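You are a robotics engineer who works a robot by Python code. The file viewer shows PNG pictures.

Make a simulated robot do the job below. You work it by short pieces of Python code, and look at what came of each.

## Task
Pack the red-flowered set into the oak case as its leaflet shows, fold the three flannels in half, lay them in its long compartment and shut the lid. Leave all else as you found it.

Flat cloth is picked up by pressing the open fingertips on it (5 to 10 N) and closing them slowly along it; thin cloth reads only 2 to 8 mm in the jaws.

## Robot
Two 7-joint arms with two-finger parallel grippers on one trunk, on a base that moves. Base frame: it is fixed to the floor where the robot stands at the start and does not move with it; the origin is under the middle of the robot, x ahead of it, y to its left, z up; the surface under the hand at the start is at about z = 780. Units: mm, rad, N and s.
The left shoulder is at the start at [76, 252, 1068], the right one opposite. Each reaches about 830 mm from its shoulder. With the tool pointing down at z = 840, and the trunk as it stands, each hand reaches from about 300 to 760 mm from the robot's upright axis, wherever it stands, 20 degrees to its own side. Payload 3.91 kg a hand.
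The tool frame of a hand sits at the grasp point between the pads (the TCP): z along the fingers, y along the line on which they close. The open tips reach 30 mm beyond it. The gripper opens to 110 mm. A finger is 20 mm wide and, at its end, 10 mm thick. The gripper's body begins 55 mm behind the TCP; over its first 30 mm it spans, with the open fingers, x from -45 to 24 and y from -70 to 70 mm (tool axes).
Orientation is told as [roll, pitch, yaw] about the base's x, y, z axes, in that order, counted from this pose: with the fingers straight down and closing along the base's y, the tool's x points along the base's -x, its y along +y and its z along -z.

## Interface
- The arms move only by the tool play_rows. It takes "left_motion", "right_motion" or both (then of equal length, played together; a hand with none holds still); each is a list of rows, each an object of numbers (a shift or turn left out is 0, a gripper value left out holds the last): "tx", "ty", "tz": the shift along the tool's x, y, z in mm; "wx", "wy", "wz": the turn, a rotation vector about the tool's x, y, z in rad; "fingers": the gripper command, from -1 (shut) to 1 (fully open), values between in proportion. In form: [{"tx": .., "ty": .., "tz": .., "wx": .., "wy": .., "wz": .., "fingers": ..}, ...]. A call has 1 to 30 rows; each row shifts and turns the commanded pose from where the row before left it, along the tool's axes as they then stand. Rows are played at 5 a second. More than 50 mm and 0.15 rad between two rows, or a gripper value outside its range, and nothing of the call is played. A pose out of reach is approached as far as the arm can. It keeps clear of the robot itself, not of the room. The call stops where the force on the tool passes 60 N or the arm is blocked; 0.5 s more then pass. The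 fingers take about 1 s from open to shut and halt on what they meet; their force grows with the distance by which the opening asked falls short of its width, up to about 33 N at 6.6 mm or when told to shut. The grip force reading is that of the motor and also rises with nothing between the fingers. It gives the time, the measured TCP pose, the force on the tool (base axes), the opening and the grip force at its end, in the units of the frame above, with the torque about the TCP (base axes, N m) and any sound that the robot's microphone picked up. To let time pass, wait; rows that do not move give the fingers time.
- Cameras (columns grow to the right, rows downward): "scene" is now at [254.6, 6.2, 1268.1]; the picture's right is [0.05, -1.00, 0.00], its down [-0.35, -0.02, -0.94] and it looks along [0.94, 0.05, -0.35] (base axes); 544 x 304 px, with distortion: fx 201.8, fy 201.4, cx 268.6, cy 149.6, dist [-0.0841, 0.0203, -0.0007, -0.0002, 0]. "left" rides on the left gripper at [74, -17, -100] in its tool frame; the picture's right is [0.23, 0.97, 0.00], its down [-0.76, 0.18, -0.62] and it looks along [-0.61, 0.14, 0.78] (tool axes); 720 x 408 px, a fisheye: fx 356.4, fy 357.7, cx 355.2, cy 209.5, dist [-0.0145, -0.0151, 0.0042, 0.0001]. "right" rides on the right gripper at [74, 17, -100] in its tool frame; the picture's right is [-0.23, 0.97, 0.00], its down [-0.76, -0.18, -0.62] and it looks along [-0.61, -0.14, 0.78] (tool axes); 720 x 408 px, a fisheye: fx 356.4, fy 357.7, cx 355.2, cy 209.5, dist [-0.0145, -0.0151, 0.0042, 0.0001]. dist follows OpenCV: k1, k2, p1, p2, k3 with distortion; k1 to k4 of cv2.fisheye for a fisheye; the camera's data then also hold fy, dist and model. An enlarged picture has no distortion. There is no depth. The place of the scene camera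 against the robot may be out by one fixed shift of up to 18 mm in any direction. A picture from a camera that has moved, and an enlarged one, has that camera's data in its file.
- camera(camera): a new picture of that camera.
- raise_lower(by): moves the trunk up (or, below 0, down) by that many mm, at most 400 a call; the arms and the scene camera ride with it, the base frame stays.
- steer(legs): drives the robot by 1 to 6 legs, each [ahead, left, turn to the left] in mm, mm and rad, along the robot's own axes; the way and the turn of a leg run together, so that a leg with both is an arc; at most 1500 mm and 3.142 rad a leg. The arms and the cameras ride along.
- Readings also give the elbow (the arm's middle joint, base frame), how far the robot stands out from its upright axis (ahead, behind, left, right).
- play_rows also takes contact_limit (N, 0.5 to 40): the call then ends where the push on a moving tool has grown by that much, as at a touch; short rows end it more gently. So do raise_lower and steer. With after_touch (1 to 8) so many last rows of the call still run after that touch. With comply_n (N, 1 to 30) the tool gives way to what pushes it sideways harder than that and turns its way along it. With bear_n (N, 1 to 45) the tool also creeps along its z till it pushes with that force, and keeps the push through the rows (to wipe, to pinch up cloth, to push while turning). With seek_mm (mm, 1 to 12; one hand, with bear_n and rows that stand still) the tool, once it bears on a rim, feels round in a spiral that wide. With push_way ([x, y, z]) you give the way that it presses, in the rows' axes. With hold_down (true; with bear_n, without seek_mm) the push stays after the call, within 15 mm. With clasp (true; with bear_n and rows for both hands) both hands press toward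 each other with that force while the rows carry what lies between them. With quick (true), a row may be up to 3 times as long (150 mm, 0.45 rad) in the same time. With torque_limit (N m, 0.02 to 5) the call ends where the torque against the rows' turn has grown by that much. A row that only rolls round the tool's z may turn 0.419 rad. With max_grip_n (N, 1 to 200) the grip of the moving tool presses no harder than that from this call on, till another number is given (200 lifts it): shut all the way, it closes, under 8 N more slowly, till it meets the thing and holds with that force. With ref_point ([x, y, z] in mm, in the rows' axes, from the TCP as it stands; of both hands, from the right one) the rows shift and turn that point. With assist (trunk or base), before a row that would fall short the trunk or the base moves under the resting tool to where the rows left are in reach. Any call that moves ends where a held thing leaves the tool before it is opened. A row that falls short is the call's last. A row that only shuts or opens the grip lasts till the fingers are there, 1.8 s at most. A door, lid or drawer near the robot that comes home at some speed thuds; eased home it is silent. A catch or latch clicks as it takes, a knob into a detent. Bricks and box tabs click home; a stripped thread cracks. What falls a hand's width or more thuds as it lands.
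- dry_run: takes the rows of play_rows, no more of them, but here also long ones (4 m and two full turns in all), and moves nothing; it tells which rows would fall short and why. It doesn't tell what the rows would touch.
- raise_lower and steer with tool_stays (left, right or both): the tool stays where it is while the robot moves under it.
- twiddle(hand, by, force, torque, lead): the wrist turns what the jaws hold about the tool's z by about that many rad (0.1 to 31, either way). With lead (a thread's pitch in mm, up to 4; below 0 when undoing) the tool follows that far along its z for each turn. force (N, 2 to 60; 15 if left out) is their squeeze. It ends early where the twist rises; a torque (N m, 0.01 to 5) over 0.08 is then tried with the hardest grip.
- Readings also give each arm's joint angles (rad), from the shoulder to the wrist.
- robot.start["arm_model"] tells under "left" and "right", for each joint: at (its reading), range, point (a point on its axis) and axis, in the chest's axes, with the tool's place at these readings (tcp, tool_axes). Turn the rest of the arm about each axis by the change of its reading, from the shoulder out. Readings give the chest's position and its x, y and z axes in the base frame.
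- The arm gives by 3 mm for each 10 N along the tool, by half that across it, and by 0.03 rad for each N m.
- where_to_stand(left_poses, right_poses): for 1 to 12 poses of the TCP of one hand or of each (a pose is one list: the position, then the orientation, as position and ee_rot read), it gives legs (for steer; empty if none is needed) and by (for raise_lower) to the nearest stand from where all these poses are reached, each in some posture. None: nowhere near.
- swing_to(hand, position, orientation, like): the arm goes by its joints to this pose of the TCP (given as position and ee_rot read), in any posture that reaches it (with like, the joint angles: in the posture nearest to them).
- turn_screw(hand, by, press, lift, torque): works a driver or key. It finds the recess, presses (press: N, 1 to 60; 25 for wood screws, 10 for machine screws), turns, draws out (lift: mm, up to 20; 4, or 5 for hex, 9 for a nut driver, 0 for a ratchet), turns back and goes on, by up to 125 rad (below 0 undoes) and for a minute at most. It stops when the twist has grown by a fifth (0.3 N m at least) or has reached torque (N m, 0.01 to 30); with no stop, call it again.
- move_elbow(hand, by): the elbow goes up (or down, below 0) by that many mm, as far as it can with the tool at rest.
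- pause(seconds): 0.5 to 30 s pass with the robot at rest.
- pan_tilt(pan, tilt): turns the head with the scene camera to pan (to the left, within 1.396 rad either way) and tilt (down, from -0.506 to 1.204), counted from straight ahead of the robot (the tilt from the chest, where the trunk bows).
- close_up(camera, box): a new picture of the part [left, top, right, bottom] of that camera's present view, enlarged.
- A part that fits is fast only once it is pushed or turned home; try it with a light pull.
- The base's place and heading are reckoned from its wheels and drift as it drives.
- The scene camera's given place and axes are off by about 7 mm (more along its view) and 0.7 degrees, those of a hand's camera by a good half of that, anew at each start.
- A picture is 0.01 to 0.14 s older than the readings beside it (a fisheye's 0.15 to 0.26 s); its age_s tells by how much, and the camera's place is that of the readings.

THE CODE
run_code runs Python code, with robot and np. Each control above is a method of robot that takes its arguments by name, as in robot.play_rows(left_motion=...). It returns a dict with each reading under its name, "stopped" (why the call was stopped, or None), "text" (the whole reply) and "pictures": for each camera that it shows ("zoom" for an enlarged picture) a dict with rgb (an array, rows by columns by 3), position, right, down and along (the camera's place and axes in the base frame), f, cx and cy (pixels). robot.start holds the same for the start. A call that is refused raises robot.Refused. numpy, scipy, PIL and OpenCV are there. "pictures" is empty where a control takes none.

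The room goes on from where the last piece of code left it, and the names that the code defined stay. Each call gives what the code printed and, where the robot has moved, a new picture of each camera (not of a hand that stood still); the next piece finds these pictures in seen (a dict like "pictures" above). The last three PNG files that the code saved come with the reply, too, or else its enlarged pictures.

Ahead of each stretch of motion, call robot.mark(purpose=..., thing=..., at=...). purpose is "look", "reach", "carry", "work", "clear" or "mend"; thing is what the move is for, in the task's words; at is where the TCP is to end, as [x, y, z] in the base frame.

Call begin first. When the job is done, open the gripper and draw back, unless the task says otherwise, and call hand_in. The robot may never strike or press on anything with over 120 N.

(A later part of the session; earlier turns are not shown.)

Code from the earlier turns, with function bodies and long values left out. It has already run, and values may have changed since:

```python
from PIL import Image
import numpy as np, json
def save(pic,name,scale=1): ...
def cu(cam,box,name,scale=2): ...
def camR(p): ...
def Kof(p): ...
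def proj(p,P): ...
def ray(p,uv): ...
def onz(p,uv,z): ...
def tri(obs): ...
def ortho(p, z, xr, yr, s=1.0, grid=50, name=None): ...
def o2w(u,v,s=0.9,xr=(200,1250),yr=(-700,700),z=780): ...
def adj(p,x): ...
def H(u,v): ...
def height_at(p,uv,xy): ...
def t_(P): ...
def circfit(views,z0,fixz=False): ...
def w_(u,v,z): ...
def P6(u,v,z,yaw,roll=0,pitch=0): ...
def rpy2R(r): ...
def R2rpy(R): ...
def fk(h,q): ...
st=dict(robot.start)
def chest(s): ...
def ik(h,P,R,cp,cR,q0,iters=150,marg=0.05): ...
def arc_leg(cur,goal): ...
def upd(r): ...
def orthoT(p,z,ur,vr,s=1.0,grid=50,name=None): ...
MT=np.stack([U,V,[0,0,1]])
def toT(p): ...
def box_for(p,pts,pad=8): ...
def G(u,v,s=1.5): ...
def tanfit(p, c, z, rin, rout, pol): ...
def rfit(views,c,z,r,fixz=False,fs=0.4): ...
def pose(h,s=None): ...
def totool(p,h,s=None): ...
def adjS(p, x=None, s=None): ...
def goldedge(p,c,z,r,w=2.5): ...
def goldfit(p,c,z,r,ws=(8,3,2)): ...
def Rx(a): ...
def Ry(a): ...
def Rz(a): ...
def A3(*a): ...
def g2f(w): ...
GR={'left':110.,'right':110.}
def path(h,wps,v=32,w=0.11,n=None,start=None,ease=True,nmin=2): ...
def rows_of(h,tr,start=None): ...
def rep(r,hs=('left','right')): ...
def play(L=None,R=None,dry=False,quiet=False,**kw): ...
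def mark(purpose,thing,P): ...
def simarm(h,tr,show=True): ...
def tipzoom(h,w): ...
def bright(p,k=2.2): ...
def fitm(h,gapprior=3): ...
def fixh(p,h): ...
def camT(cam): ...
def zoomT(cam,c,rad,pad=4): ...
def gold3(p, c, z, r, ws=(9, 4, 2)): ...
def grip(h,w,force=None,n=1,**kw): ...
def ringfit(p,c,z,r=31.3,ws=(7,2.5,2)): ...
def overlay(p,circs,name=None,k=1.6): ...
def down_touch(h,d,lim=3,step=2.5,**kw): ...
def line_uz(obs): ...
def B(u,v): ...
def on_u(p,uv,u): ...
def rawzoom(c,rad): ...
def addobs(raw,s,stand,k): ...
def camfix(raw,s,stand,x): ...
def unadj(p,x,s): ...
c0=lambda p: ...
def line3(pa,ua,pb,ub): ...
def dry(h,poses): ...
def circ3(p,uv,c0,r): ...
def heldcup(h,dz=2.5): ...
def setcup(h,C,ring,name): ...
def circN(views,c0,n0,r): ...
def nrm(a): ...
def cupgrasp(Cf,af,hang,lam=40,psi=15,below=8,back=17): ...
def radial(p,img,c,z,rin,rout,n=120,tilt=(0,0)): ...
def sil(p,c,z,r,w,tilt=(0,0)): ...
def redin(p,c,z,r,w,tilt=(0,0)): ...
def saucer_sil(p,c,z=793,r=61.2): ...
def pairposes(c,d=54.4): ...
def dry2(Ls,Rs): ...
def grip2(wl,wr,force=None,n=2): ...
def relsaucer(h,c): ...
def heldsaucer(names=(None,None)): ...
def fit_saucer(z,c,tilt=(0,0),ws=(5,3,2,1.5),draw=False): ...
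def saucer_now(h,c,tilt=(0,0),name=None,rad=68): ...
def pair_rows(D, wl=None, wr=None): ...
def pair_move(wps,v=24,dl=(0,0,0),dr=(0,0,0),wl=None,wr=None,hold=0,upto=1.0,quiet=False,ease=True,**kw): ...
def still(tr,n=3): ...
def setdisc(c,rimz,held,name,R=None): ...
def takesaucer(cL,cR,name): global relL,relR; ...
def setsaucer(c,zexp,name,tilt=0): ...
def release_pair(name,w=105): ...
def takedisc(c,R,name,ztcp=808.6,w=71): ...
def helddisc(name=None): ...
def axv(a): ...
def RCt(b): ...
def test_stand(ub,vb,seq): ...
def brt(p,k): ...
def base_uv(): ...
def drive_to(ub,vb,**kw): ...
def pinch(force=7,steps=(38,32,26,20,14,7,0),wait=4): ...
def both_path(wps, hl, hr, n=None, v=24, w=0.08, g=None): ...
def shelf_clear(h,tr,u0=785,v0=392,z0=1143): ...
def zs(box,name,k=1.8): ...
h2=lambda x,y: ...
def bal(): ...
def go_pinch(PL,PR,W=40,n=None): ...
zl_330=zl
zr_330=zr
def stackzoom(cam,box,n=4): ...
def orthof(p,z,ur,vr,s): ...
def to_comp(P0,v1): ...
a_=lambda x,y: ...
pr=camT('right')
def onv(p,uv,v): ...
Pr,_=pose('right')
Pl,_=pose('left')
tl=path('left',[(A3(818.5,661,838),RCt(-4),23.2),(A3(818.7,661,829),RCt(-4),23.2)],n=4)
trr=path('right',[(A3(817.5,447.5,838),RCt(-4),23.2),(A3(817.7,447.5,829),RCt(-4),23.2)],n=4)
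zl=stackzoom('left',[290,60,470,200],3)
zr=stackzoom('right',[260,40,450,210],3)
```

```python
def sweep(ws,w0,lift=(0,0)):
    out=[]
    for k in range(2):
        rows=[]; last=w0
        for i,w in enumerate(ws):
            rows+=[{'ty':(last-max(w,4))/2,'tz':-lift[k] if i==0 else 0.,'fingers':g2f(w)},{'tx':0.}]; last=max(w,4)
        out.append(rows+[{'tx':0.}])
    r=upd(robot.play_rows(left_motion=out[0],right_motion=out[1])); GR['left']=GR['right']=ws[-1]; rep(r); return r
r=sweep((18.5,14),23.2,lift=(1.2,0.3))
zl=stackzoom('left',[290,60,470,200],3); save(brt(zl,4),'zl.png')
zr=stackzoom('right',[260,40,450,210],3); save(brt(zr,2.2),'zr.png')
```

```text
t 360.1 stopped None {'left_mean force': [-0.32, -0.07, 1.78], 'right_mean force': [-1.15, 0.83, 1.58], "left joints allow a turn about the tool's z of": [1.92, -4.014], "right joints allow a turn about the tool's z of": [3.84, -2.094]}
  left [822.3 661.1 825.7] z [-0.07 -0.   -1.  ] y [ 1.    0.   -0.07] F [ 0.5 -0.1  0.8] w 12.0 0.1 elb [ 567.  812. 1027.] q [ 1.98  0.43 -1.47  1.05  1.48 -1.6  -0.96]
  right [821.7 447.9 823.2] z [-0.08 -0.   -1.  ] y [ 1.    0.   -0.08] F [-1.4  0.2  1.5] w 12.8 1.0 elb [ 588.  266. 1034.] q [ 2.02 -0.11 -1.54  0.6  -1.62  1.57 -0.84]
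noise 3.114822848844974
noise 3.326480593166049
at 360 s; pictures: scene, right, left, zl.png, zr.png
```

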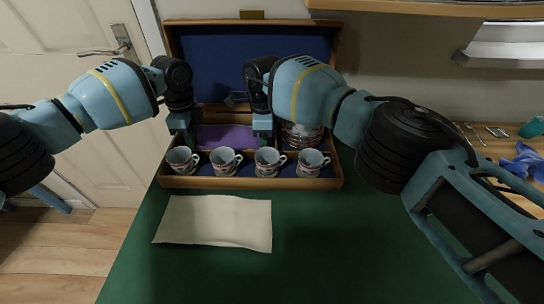

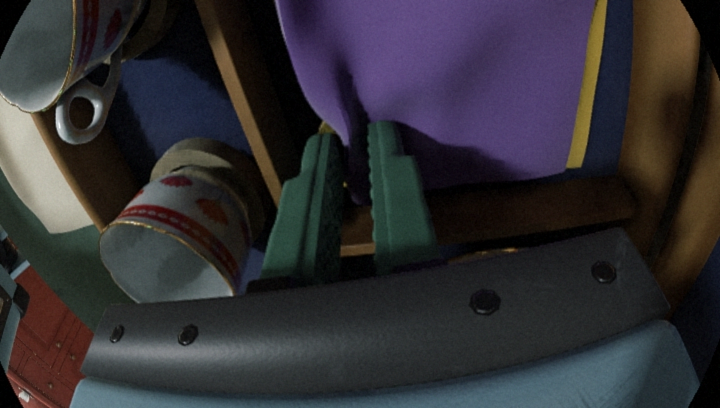

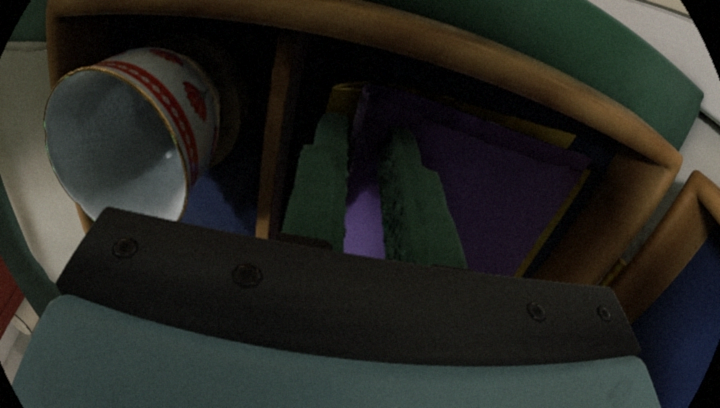

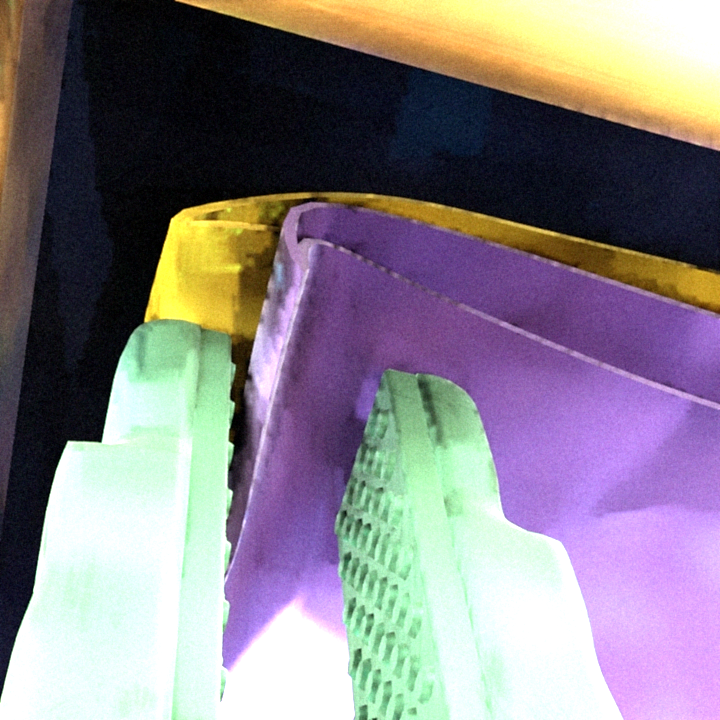

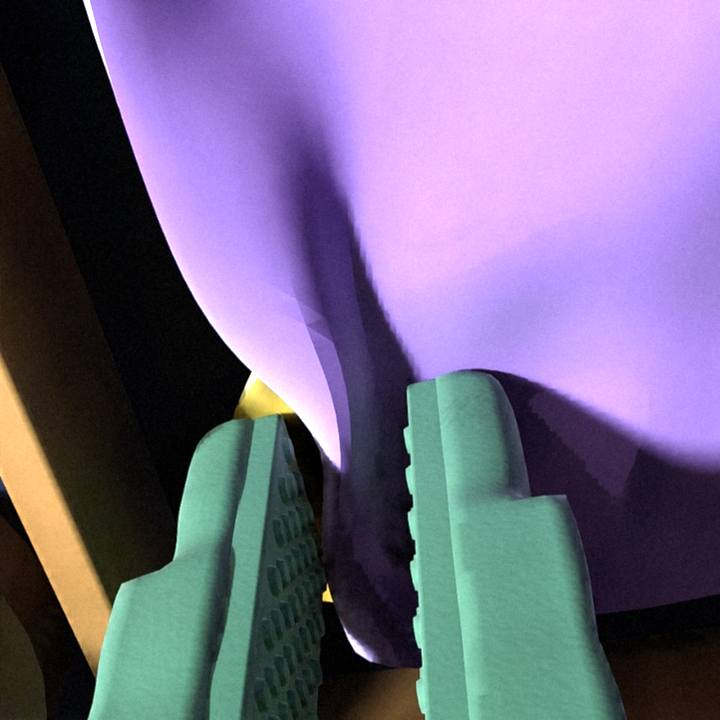

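```python
rows=[{'ty':1.5,'tz':-0.8,'fingers':-1.},{'tx':0.},{'tx':0.},{'tx':0.},{'tx':0.}]
r=upd(robot.play_rows(left_motion=rows,right_motion=rows,max_grip_n=200)); GR['left']=GR['right']=0; rep(r)
Pl,_=pose('left'); Pr,_=pose('right')
hl=A3(0.3,106.4,0); hr=A3(-0.3,-106.4,0); VC=554.5
tl,trr=both_path([(823,VC,806,0),(830,VC,830,10)],hl,hr,n=5)
rl=rows_of('left',still(tl,2)); rr=rows_of('right',still(trr,2))
for x in (rl,rr):
    for i in range(3): x[i]['fingers']=-1.
mark('mend','purple flannel',(825,661,860))
r=upd(robot.play_rows(left_motion=rl,right_motion=rr)); rep(r)
z1=zs([170,100,300,175],'z1.png',2.2)
```

```text
t 361.2 stopped None {'left_mean force': [-0.15, -0.17, 0.67], 'right_mean force': [-0.89, 0.85, 0.92], "left joints allow a turn about the tool's z of": [1.92, -4.014], "right joints allow a turn about the tool's z of": [3.84, -2.094]}
  left [823.8 661.4 826.1] z [-0.07 -0.   -1.  ] y [ 1.    0.   -0.07] F [ 0.2 -0.2  0.5] w 2.4 33.5 elb [ 568.  812. 1027.] q [ 1.99  0.42 -1.47  1.04  1.48 -1.6  -0.96]
  right [823.3 447.7 823.7] z [-0.08 -0.   -1.  ] y [ 1.    0.   -0.08] F [-1.3  0.3  1. ] w 8.0 15.2 elb [ 587.  269. 1035.] q [ 2.02 -0.12 -1.54  0.58 -1.62  1.57 -0.86]
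t 362.9 stopped None {'left_mean force': [-0.33, -0.66, 0.15], 'right_mean force': [-0.34, 1.0, -0.5], "left joints allow a turn about the tool's z of": [2.094, -3.84], "right joints allow a turn about the tool's z of": [3.665, -2.443]}
  left [825.6 660.8 859.2] z [ 0.17 -0.   -0.98] y [0.98 0.01 0.17] F [ 0.  -0.5 -0.1] w 2.4 33.2 elb [ 551.  852. 1038.] q [ 2.01  0.56 -1.45  1.34  1.34 -1.48 -0.8 ]
  right [824.6 448.2 858.8] z [ 0.18  0.01 -0.98] y [ 0.98 -0.    0.18] F [-0.8  0.5 -0.4] w 8.0 14.3 elb [ 597.  207. 1054.] q [ 2.08  0.07 -1.57  1.04 -1.75  1.44 -0.57]
at 363 s; pictures: scene, right, left, z1.png
```

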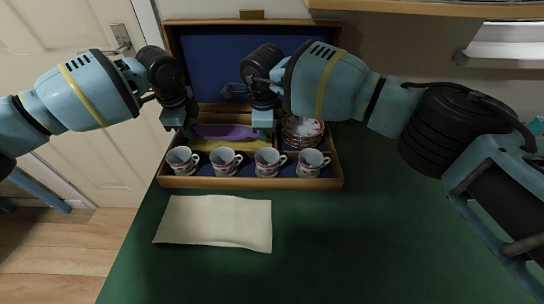

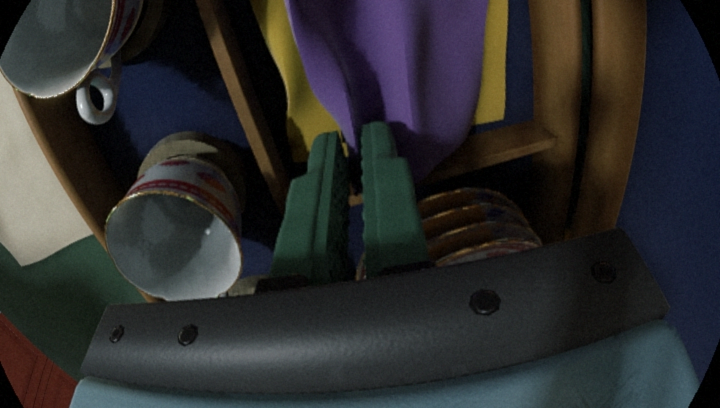

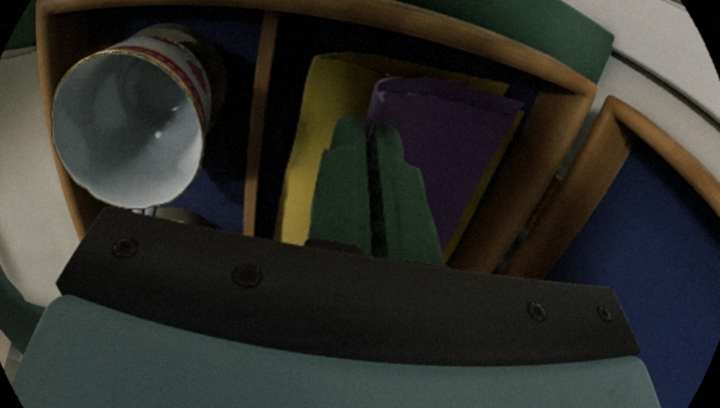

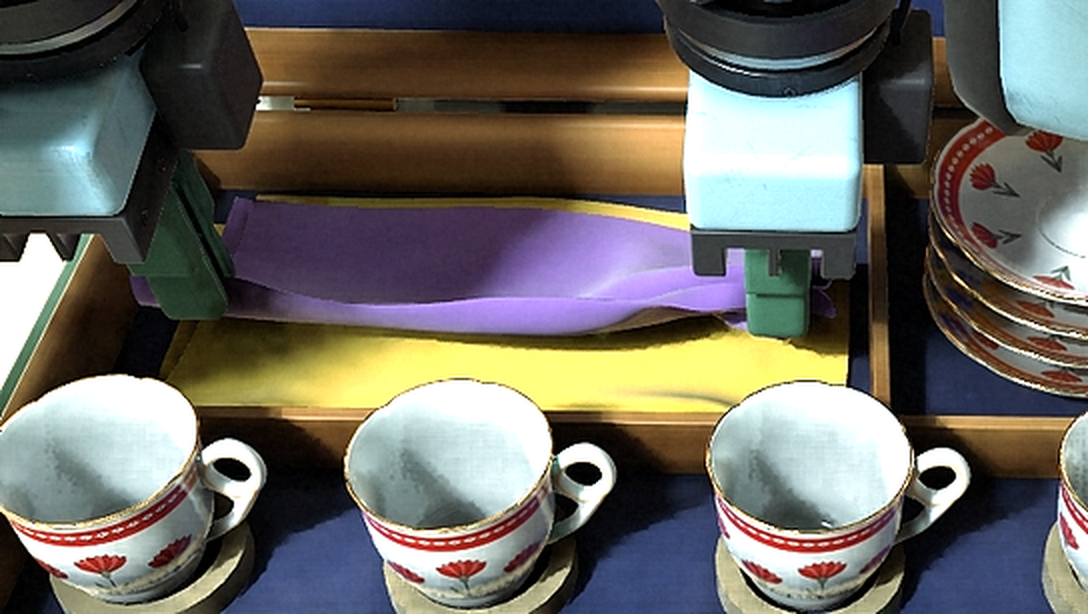

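```python
z3=stackzoom('scene',[232,116,284,152],3); save(brt(z3,2.4),'z3.png',2)
zr=stackzoom('right',[270,20,500,230],3); save(brt(zr,2.2),'zr.png')
```

```text
noise 1.204681394622849
noise 3.052725352882209
at 363 s; pictures: z3.png, zr.png
```

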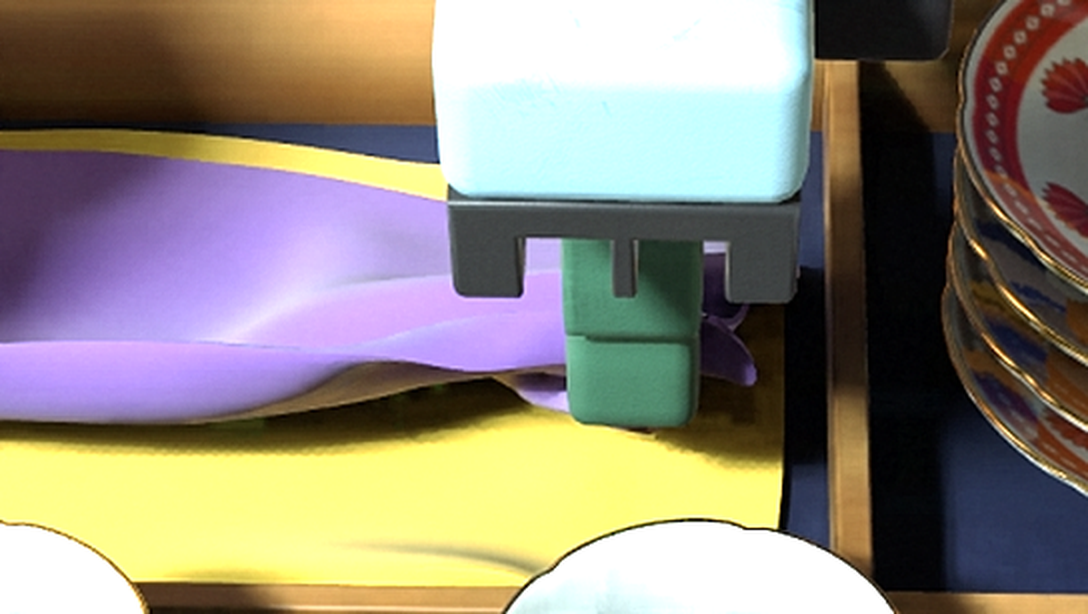

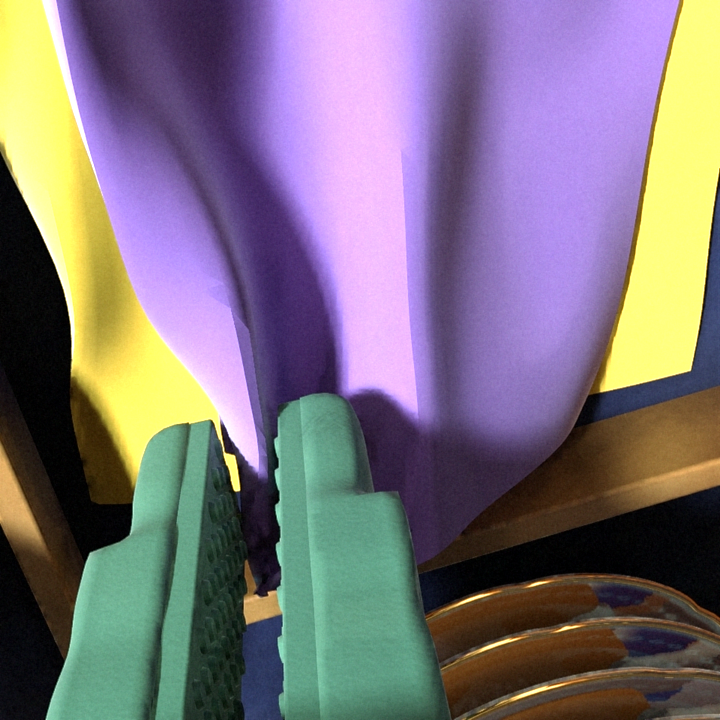

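```python
tl,trr=both_path([(848,VC,870,24),(858,VC,918,38)],hl,hr,n=8); shelf_clear('right',trr)
mark('mend','purple flannel',(840,661,942))
r=play(L=still(tl,3),R=still(trr,3))
z1=stackzoom('scene',[180,80,300,148],2); save(brt(z1,2.2),'z1.png',2)
zr=stackzoom('right',[180,0,440,250],2); save(brt(zr,2.2),'zr.png')
```

```text
right shelf clearance (36, 80, array([ 724.,  381., 1066.]), array([833., 448., 886.])) max err 0.1 q4 range 1.06 1.42
t 365.1 stopped None {'left_mean force': [-1.26, -0.89, 0.23], 'right_mean force': [-0.58, 0.91, -0.5], "left joints allow a turn about the tool's z of": [2.618, -4.712], "right joints allow a turn about the tool's z of": [3.665, -2.793]}
  left [839.9 660.9 941.6] z [ 0.62 -0.01 -0.79] y [0.79 0.   0.62] F [-0.9 -1.4  0. ] w 2.4 33.1 elb [ 525.  896. 1059.] q [ 2.08  0.71 -1.44  1.7   1.   -1.3  -0.56]
  right [839.7 448.1 941.9] z [ 0.61 -0.   -0.79] y [0.79 0.01 0.61] F [-0.7  0.5 -0.6] w 8.0 14.7 elb [ 596.  167. 1099.] q [ 2.23  0.18 -1.64  1.41 -2.1   1.35 -0.25]
noise 4.355009083059258
noise 3.7050873932448645
at 366 s; pictures: scene, right, left, z1.png, zr.png
```

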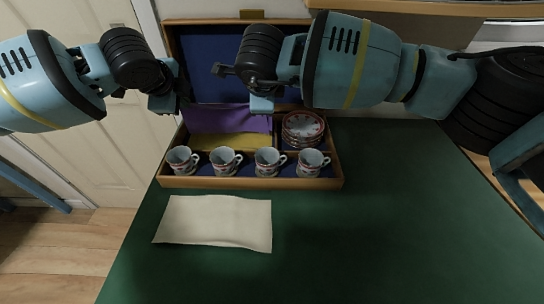

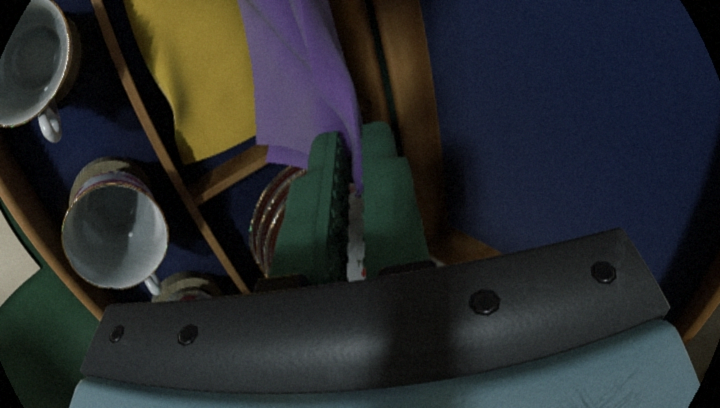

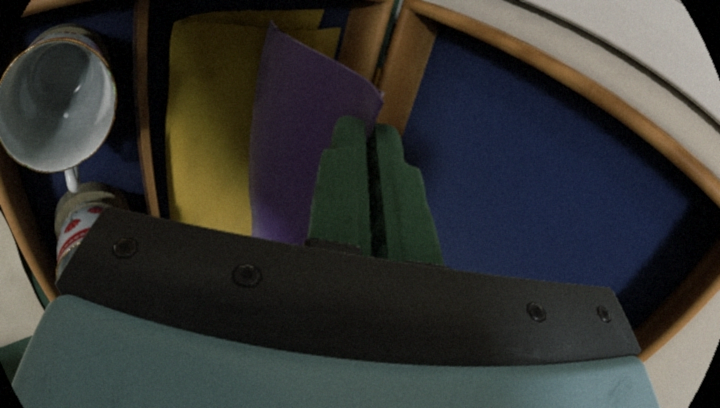

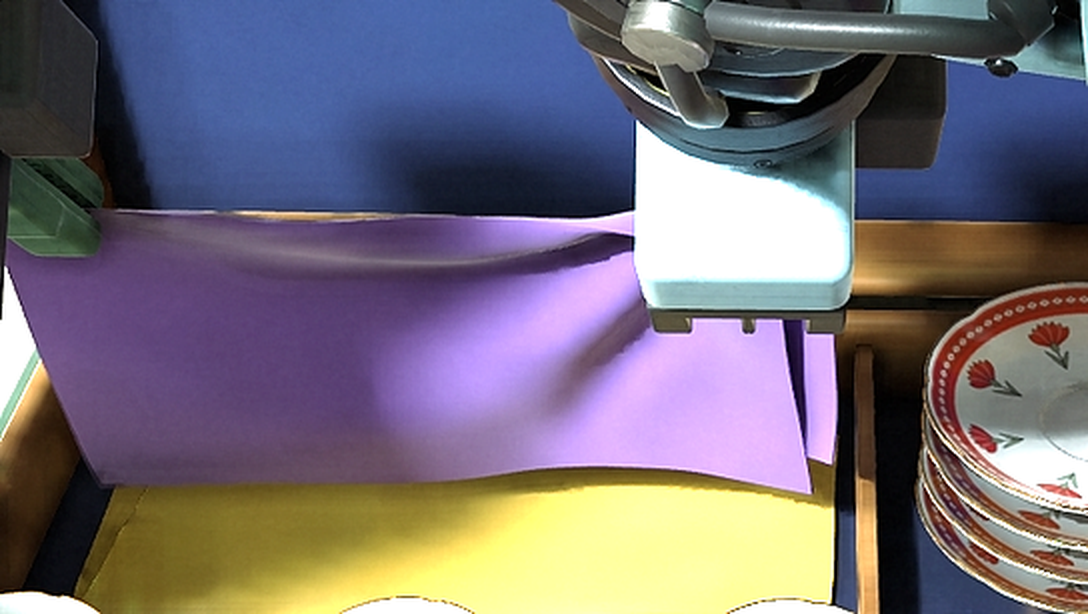

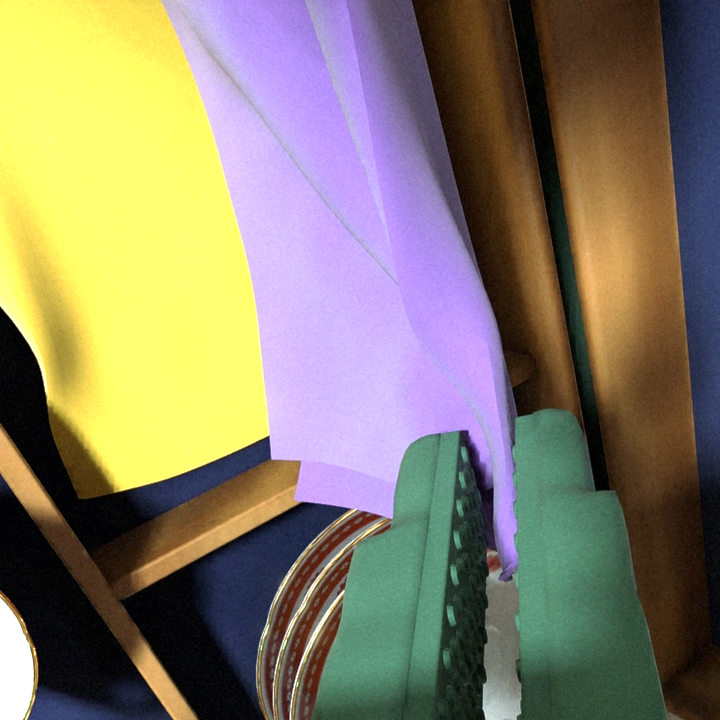

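```python
zl=stackzoom('left',[150,0,400,150],2); save(brt(zl,3),'zl.png')
VC=557
out_=[(820,555,955,38),(750,VC,968,30),(700,VC,958,22),(688,VC,938,20)]
in_=[(720,VC,928,24),(785,VC,917,32),(835,VC,872,31),(876,VC,834,28),(904,VC,811,26),(915,VC,803,25)]
tl,trr=both_path(out_+in_,hl,hr,n=30); shelf_clear('right',trr)
r=play(L=tl,R=trr,dry=True)
for a in tl: print((a[0]+30*a[1][:,2]).round()[[0,2]],end=' ')
```

```text
noise 5.344034074374779
right shelf clearance (45, 80, array([ 688.,  376., 1097.]), array([838., 448., 945.])) max err 0.2 q4 range 0.75 1.83
DRY 30 every row is in reach
[856. 921.] [852. 927.] [846. 935.] [837. 944.] [825. 953.] [809. 959.] [790. 964.] [771. 967.] [751. 968.] [731. 966.] [710. 962.] [696. 953.] [689. 937.] [707. 931.] [728. 926.] [747. 924.] [767. 921.] [785. 917.] [799. 909.] [813. 896.] [826. 882.] [839. 869.] [852. 856.] [865. 844.] [879. 832.] [891. 822.] [900. 814.] [908. 809.] [913. 805.] [915. 803.]
at 366 s; pictures: scene, zl.png
```

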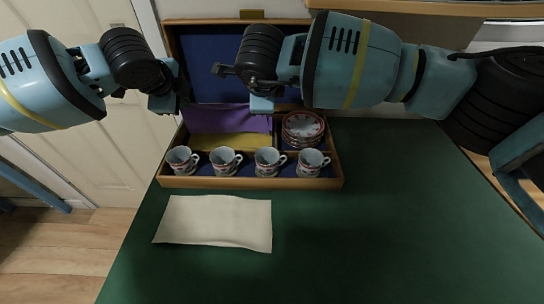

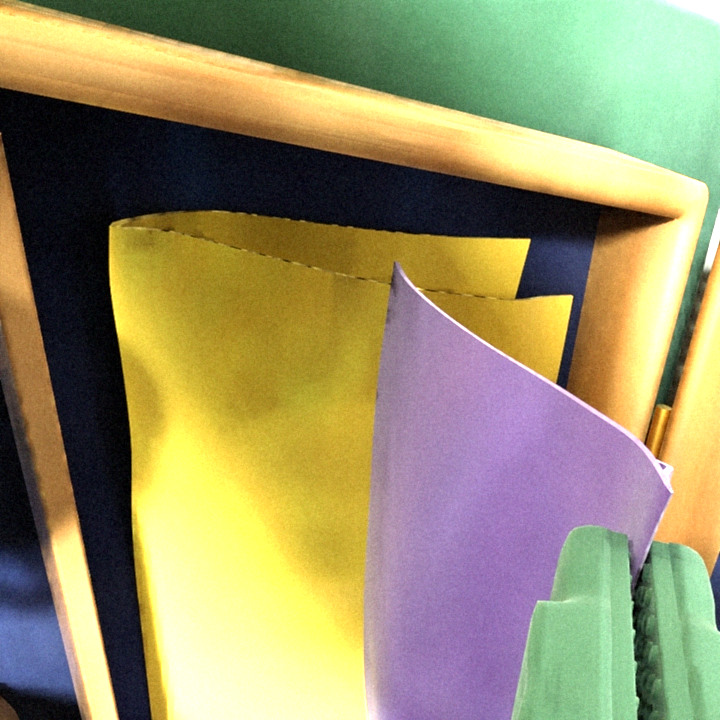

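```python
print('yellow upper, lower, fold',onz(zl,np.array([[573,295],[529,238],[110,224.]]),790).round(1).tolist())
mark('mend','purple flannel',(902,663,830))
r=play(L=tl,R=trr)
r=upd(robot.pause(seconds=0.5))
pl=camT('left'); pr=camT('right')
a=ortho(brt(pr,2),794,(770,960),(400,720),3,20,None)
b=ortho(brt(pl,3.5),794,(770,960),(400,720),3,20,None)
Image.fromarray(np.vstack([b,a])).save('o.png')
z1=zs([170,100,300,175],'z1.png',2.2)
```

```text
yellow upper, lower, fold [[935.8, 677.8, 790.0], [916.7, 690.9, 790.0], [811.7, 681.8, 790.0]]
t 372.2 stopped None {"left joints allow a turn about the tool's z of": [2.094, -4.712], "right joints allow a turn about the tool's z of": [3.84, -2.269]}
  left [902.4 663.5 830.3] z [ 0.42  0.   -0.91] y [ 0.91 -0.    0.42] F [-0.7 -1.   1.2] w 2.4 33.3 elb [ 560.  827. 1019.] q [ 1.96  0.47 -1.47  1.14  1.14 -1.19 -0.86]
  right [902.2 450.9 829.6] z [ 0.43 -0.   -0.91] y [ 0.91 -0.    0.43] F [-0.9  0.  -0.1] w 8.0 14.6 elb [ 591.  248. 1035.] q [ 2.03 -0.06 -1.62  0.74 -1.95  1.18 -0.66]
at 373 s; pictures: scene, right, left, o.png, z1.png
```

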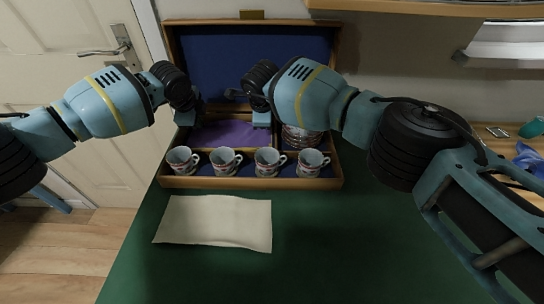

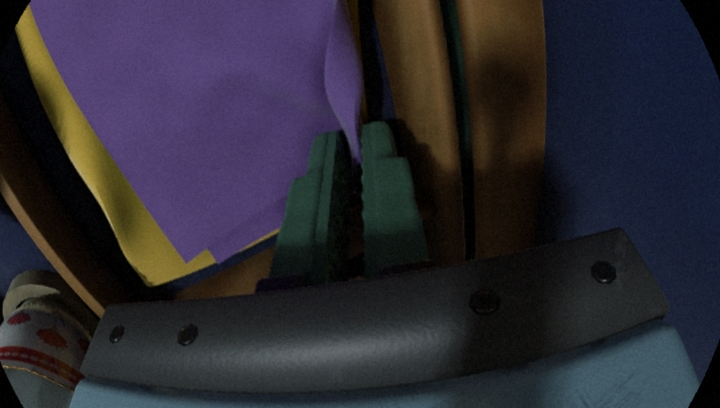

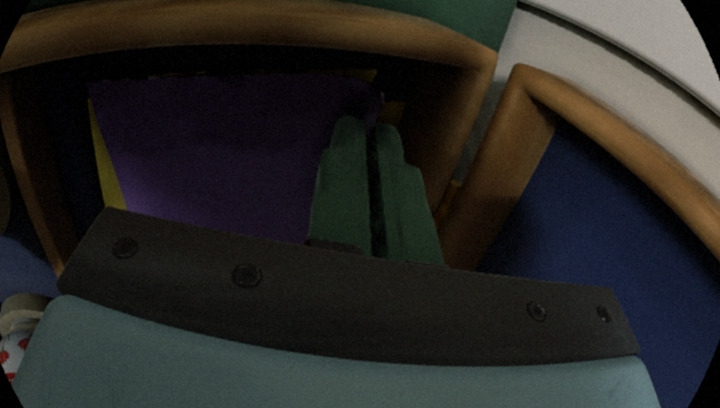

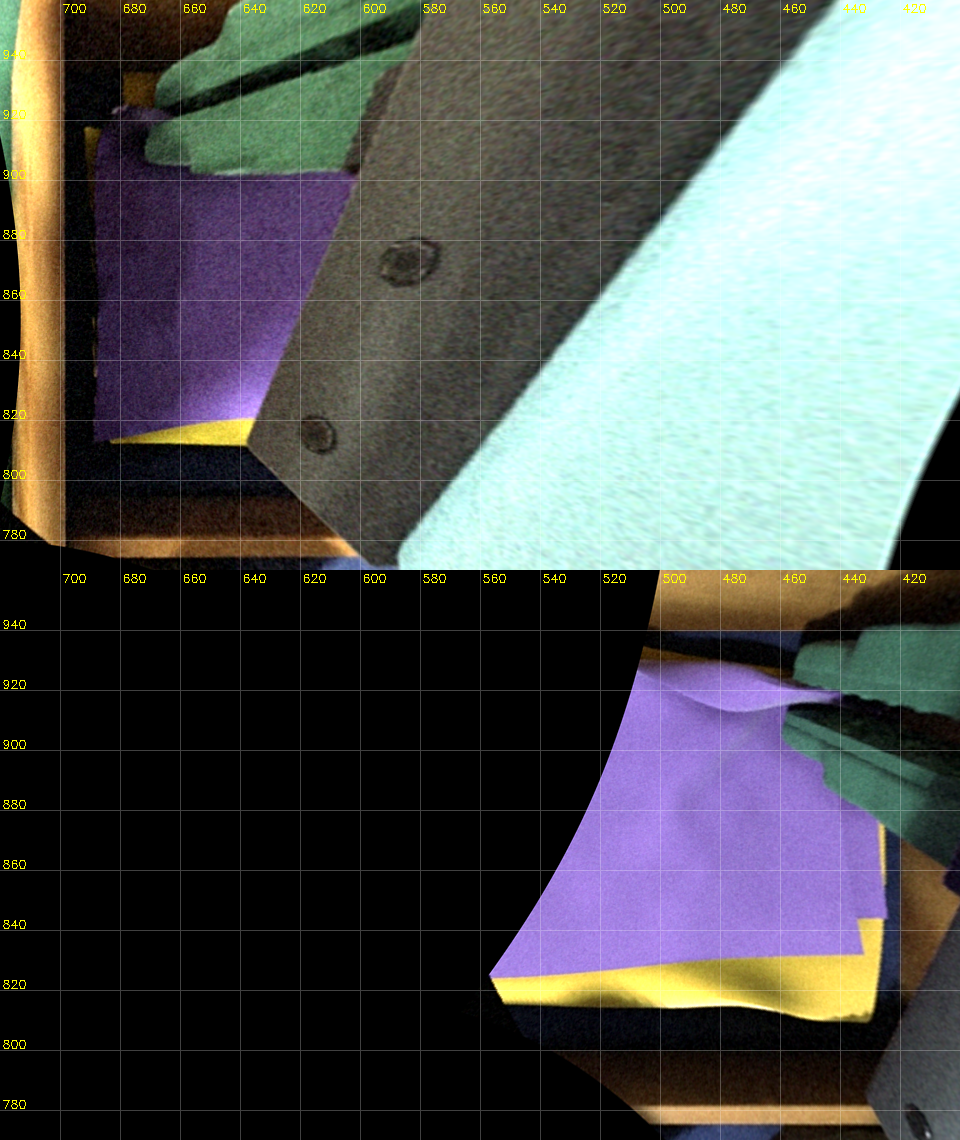

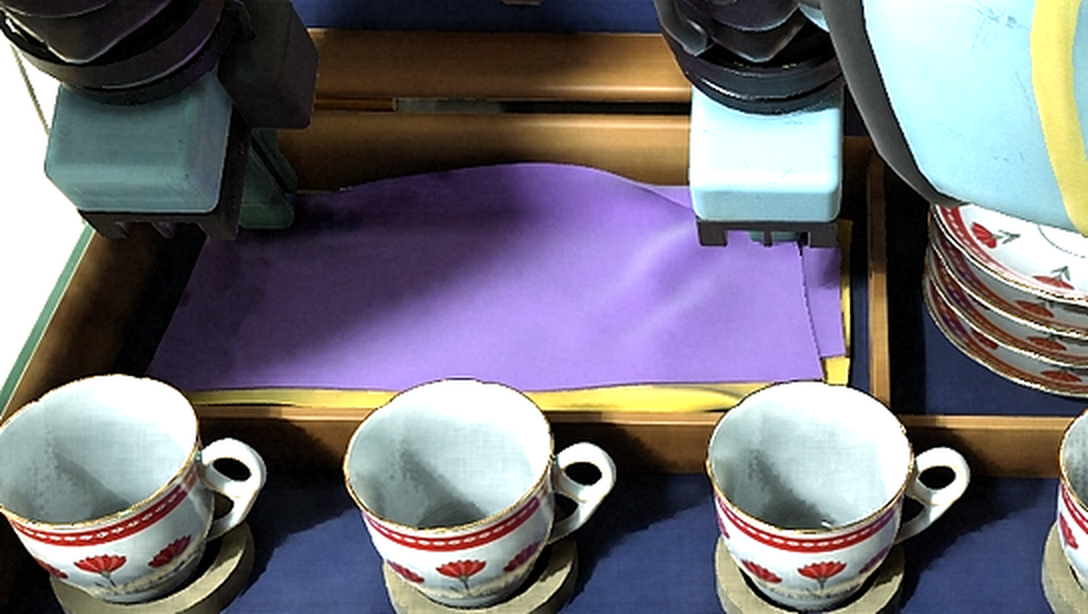

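```python
ps=camT('scene')
zc=stackzoom('scene',[140,185,290,265],2)
a=ortho(brt(zc,1.2),782,(520,690),(410,710),3,20,'o.png')
mark('clear','purple flannel',(860,663,890))
r=grip2(16,22,n=2)
Pl,_=pose('left'); Pr,_=pose('right')
tl=path('left',[(Pl+A3(-8,0,25),RCt(25),16),(A3(850,Pl[1],895),RCt(25),18),(A3(800,Pl[1],905),RCt(20),20)],n=8)
trr=path('right',[(Pr+A3(-8,0,25),RCt(25),22),(A3(850,Pr[1],895),RCt(25),22),(A3(800,Pr[1],905),RCt(20),22)],n=8); shelf_clear('right',trr)
r=play(L=still(tl,2),R=still(trr,2))
z1=zs([170,100,300,175],'z1.png',2.2)
zr=stackzoom('right',[260,0,560,230],2); save(brt(zr,2.2),'zr.png')
```

```text
noise 1.213598721845239
t 373.7 stopped None {'left_mean force': [-0.73, -0.77, 1.01], 'right_mean force': [-0.68, 0.52, -0.26], "left joints allow a turn about the tool's z of": [2.094, -4.712], "right joints allow a turn about the tool's z of": [3.84, -2.269]}
  left [903.1 663.7 829.6] z [ 0.42  0.   -0.91] y [ 0.91 -0.    0.42] F [-0.2 -1.   0.8] w 16.0 0.0 elb [ 561.  826. 1019.] q [ 1.96  0.47 -1.47  1.14  1.14 -1.19 -0.86]
  right [902.2 450.9 830. ] z [ 0.43 -0.   -0.9 ] y [ 0.9  -0.    0.43] F [-0.8  0.2 -0.4] w 22.0 0.0 elb [ 592.  247. 1035.] q [ 2.03 -0.06 -1.62  0.75 -1.95  1.18 -0.65]
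right shelf clearance (33, 80, array([ 736.,  387., 1061.]), array([865., 451., 887.])) max err 0.1 q4 range 0.77 1.35
t 375.8 stopped None {'left_mean force': [-0.74, -0.42, 0.0], 'right_mean force': [-0.62, 0.66, -0.6], "left joints allow a turn about the tool's z of": [2.269, -4.014], "right joints allow a turn about the tool's z of": [3.84, -2.618]}
  left [799.8 663.8 905.7] z [ 0.35  0.   -0.94] y [ 0.94 -0.    0.35] F [-0.3 -1.1  0. ] w 19.2 0.0 elb [ 528.  892. 1056.] q [ 2.06  0.7  -1.44  1.65  1.24 -1.45 -0.64]
  right [800.4 449.5 904.8] z [ 0.34  0.   -0.94] y [ 0.94 -0.    0.34] F [-0.5  0.4 -0.8] w 22.0 0.0 elb [ 596.  173. 1080.] q [ 2.16  0.17 -1.57  1.35 -1.87  1.45 -0.35]
noise 3.8073237635783905
at 376 s; pictures: scene, right, left, o.png, z1.png, zr.png
```

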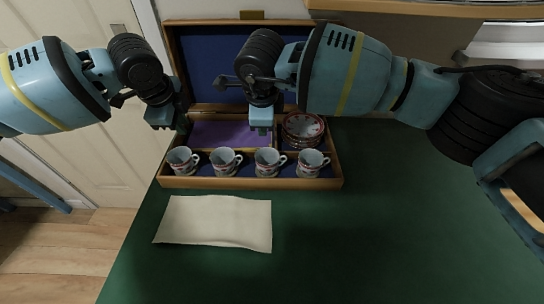

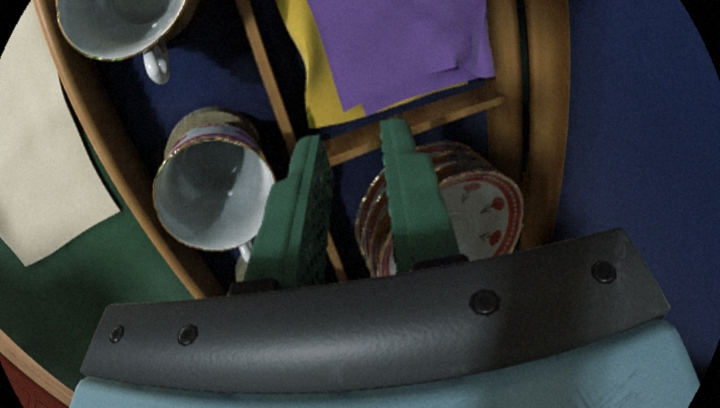

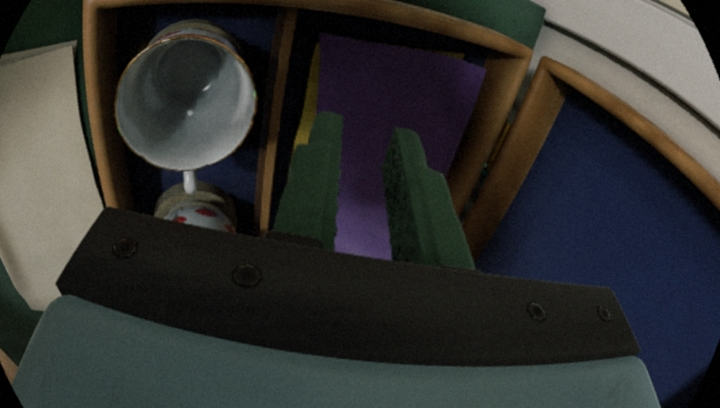

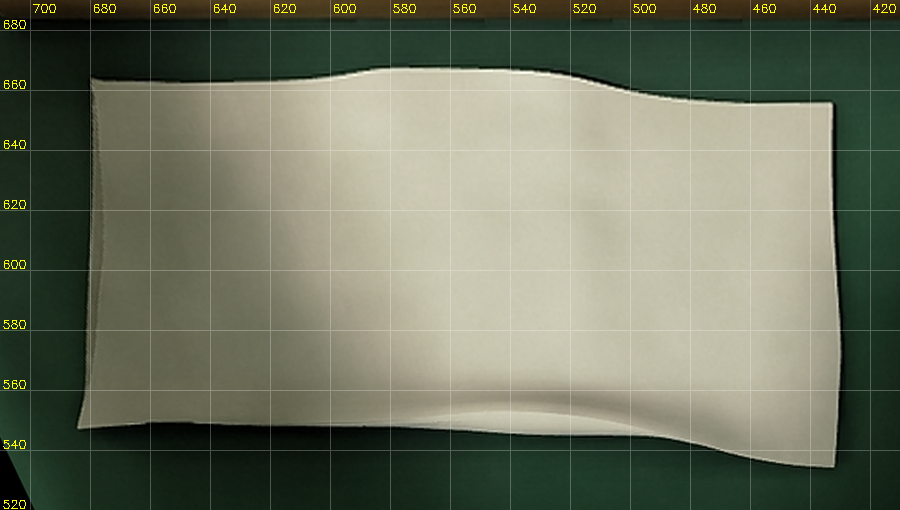

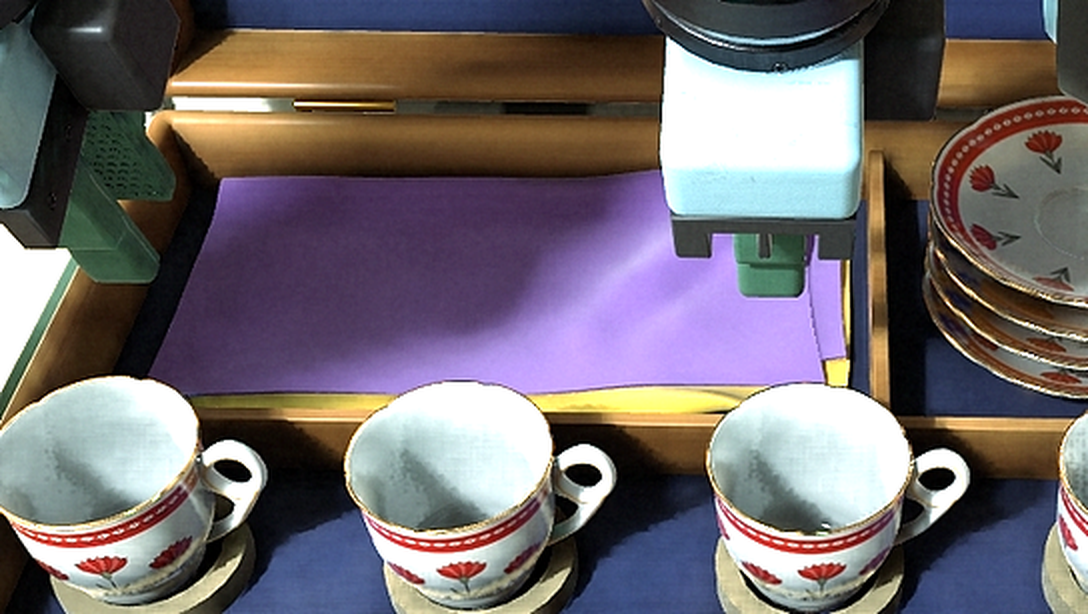

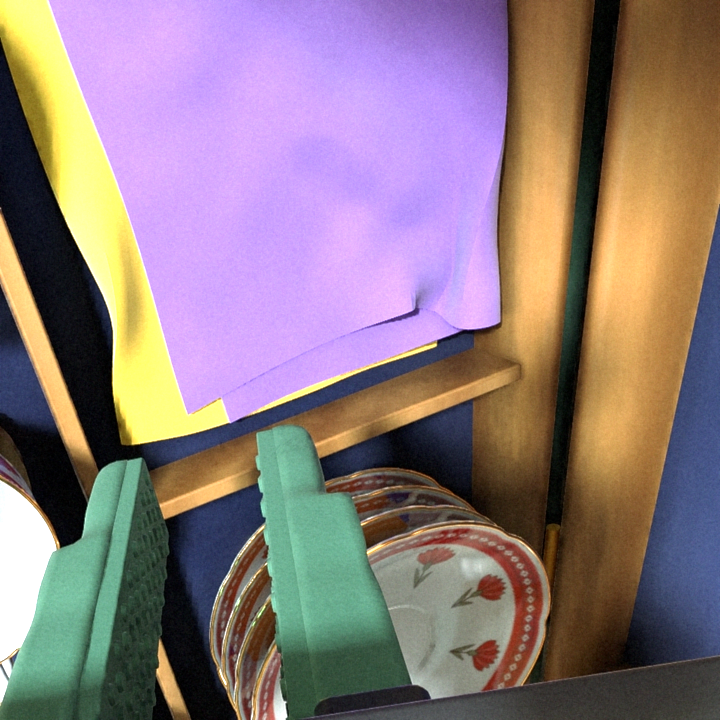

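```python
Pl,_=pose('left'); Pr,_=pose('right')
def to_fold(P0,u1,v1):
    return [(A3(740,P0[1],905),RCt(14),22),(A3(640,v1,892),RCt(7),26),(A3(u1+10,v1,855),RCt(3),26),(A3(u1,v1,830),RCt(3),26),(A3(u1,v1,816),RCt(3),26)]
tl=path('left',to_fold(Pl,552,662),v=28); trr=path('right',to_fold(Pr,540,449),n=len(tl))
r=play(L=tl,R=trr,dry=True)
if 'every row' in r['text']:
    mark('reach','cream flannel',(552,662,813))
    r=play(L=still(tl,2),R=still(trr,2))
    zl=stackzoom('left',[290,60,470,200],2); save(brt(zl,1.8),'zl.png')
    zr=stackzoom('right',[260,40,450,210],2); save(brt(zr,1.5),'zr.png')
```

```text
DRY 13 every row is in reach
t 379.1 stopped None {'left_mean force': [-0.07, -0.4, -0.02], 'right_mean force': [-0.56, 0.86, -0.34], "left joints allow a turn about the tool's z of": [2.793, -3.142], "right joints allow a turn about the tool's z of": [2.793, -3.316]}
  left [551.6 660.3 817. ] z [ 0.05 -0.   -1.  ] y [1.   0.01 0.05] F [ 0.2 -0.4  0. ] w 26.4 0.0 elb [ 459.  957. 1016.] q [ 1.87  0.97 -1.52  2.38  1.3  -1.55 -0.17]
  right [539.4 449.2 815.7] z [ 0.05  0.   -1.  ] y [1.   0.   0.05] F [-0.7  0.4 -0.5] w 26.0 0.0 elb [ 591.  148. 1021.] q [ 1.99  0.24 -1.66  2.09 -1.8   1.55  0.3 ]
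noise 3.0907494335215264
noise 3.335266376572249
at 379 s; pictures: scene, right, left, zl.png, zr.png
```

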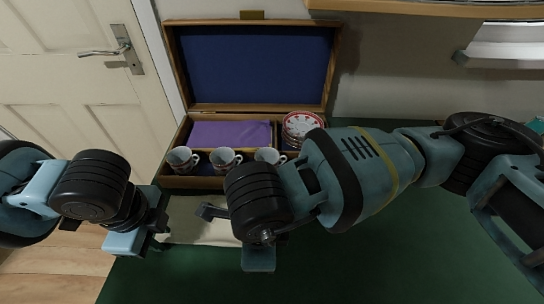

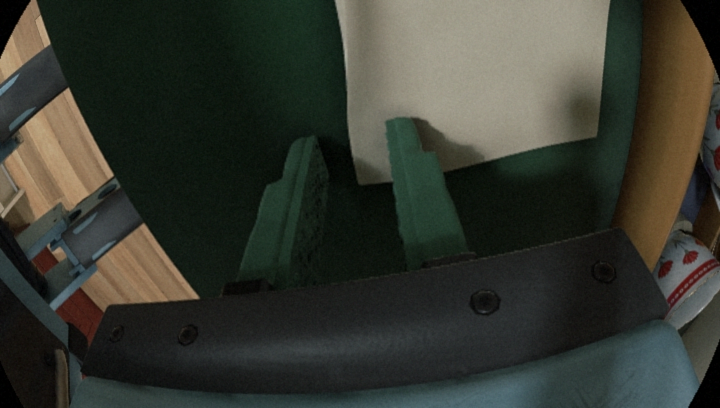

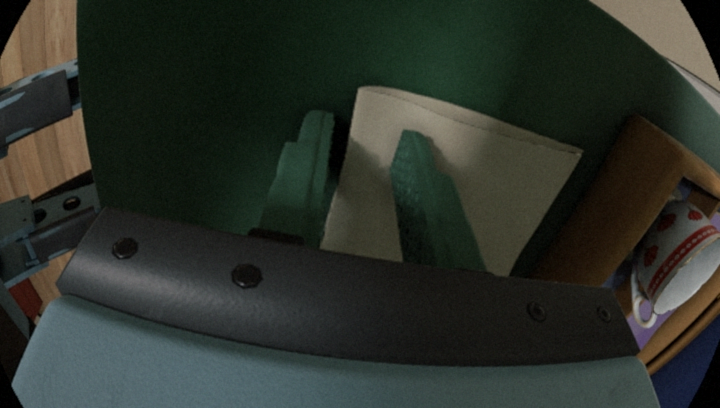

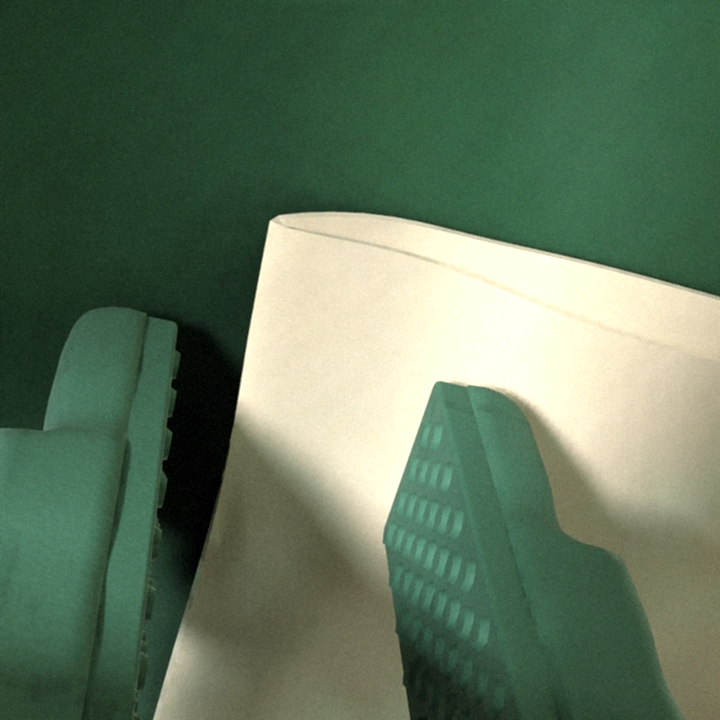

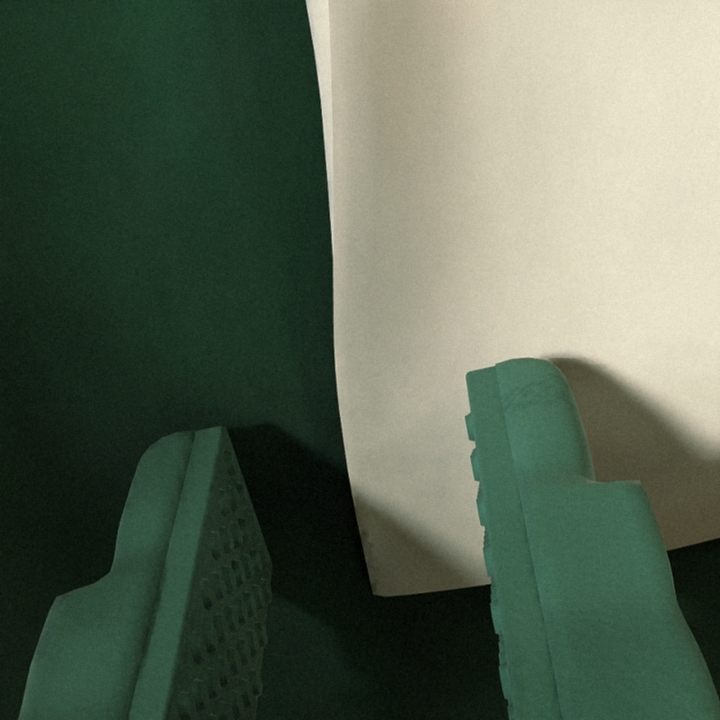

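```python
F0={h:MT@np.array(st[h+'_wrist_force']) for h in('left','right')}; T0={h:MT@np.array(st[h+'_wrist_torque']) for h in('left','right')}
mark('work','cream flannel',(562,661,813))
r=upd(robot.play_rows(left_motion=[{'tz':1.5}]+[{'tx':0.}]*5,right_motion=[{'ty':4.,'tz':2.}]+[{'tx':0.}]*5,bear_n=3)); rep(r); bal()
r=sweep((21.5,17,12.5),26)
zl=stackzoom('left',[290,60,470,200],2); save(brt(zl,1.8),'zl.png')
zr=stackzoom('right',[260,40,450,210],2); save(brt(zr,1.5),'zr.png')
```

```text
t 380.5 stopped None {'left_mean force': [-0.22, -0.25, 1.27], 'right_mean force': [-0.77, 0.69, 0.53], "left joints allow a turn about the tool's z of": [2.793, -3.316], "right joints allow a turn about the tool's z of": [2.793, -3.316]}
  left [551.5 660.6 811.7] z [ 0.05 -0.   -1.  ] y [1.   0.01 0.05] F [-0.2  0.1  4.1] w 26.4 0.0 elb [ 459.  958. 1014.] q [ 1.86  0.97 -1.53  2.37  1.28 -1.54 -0.18]
  right [544.  449.1 809.5] z [ 0.06 -0.   -1.  ] y [ 1.   -0.    0.06] F [-1.3  0.1  3.3] w 26.0 0.1 elb [ 590.  146. 1018.] q [ 1.98  0.25 -1.66  2.07 -1.81  1.54  0.28]
left F [-0.3  0.5  4.1] T [ 0.03 -0.06  0.01] centre of push du 18.0
right F [-0.5 -0.3  3.8] T [-0.01 -0.08  0.01] centre of push du 25.1
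t 382.0 stopped None {'left_mean force': [-1.38, 0.17, 3.15], 'right_mean force': [-2.99, 1.88, 4.74], "left joints allow a turn about the tool's z of": [2.793, -3.316], "right joints allow a turn about the tool's z of": [2.793, -3.316]}
  left [557.5 660.8 811.8] z [ 0.04  0.   -1.  ] y [1.   0.01 0.04] F [-1.4 -0.3  3.1] w 10.8 0.1 elb [ 461.  956. 1014.] q [ 1.86  0.96 -1.53  2.35  1.3  -1.55 -0.19]
  right [549.5 450.1 809.6] z [ 0.05 -0.   -1.  ] y [1.   0.   0.05] F [-3.7  0.3  4.5] w 12.0 2.7 elb [ 590.  146. 1018.] q [ 1.98  0.25 -1.66  2.05 -1.8   1.54  0.26]
noise 3.4191635540640637
noise 6.078259439017085
at 382 s; pictures: scene, right, left, zl.png, zr.png
```

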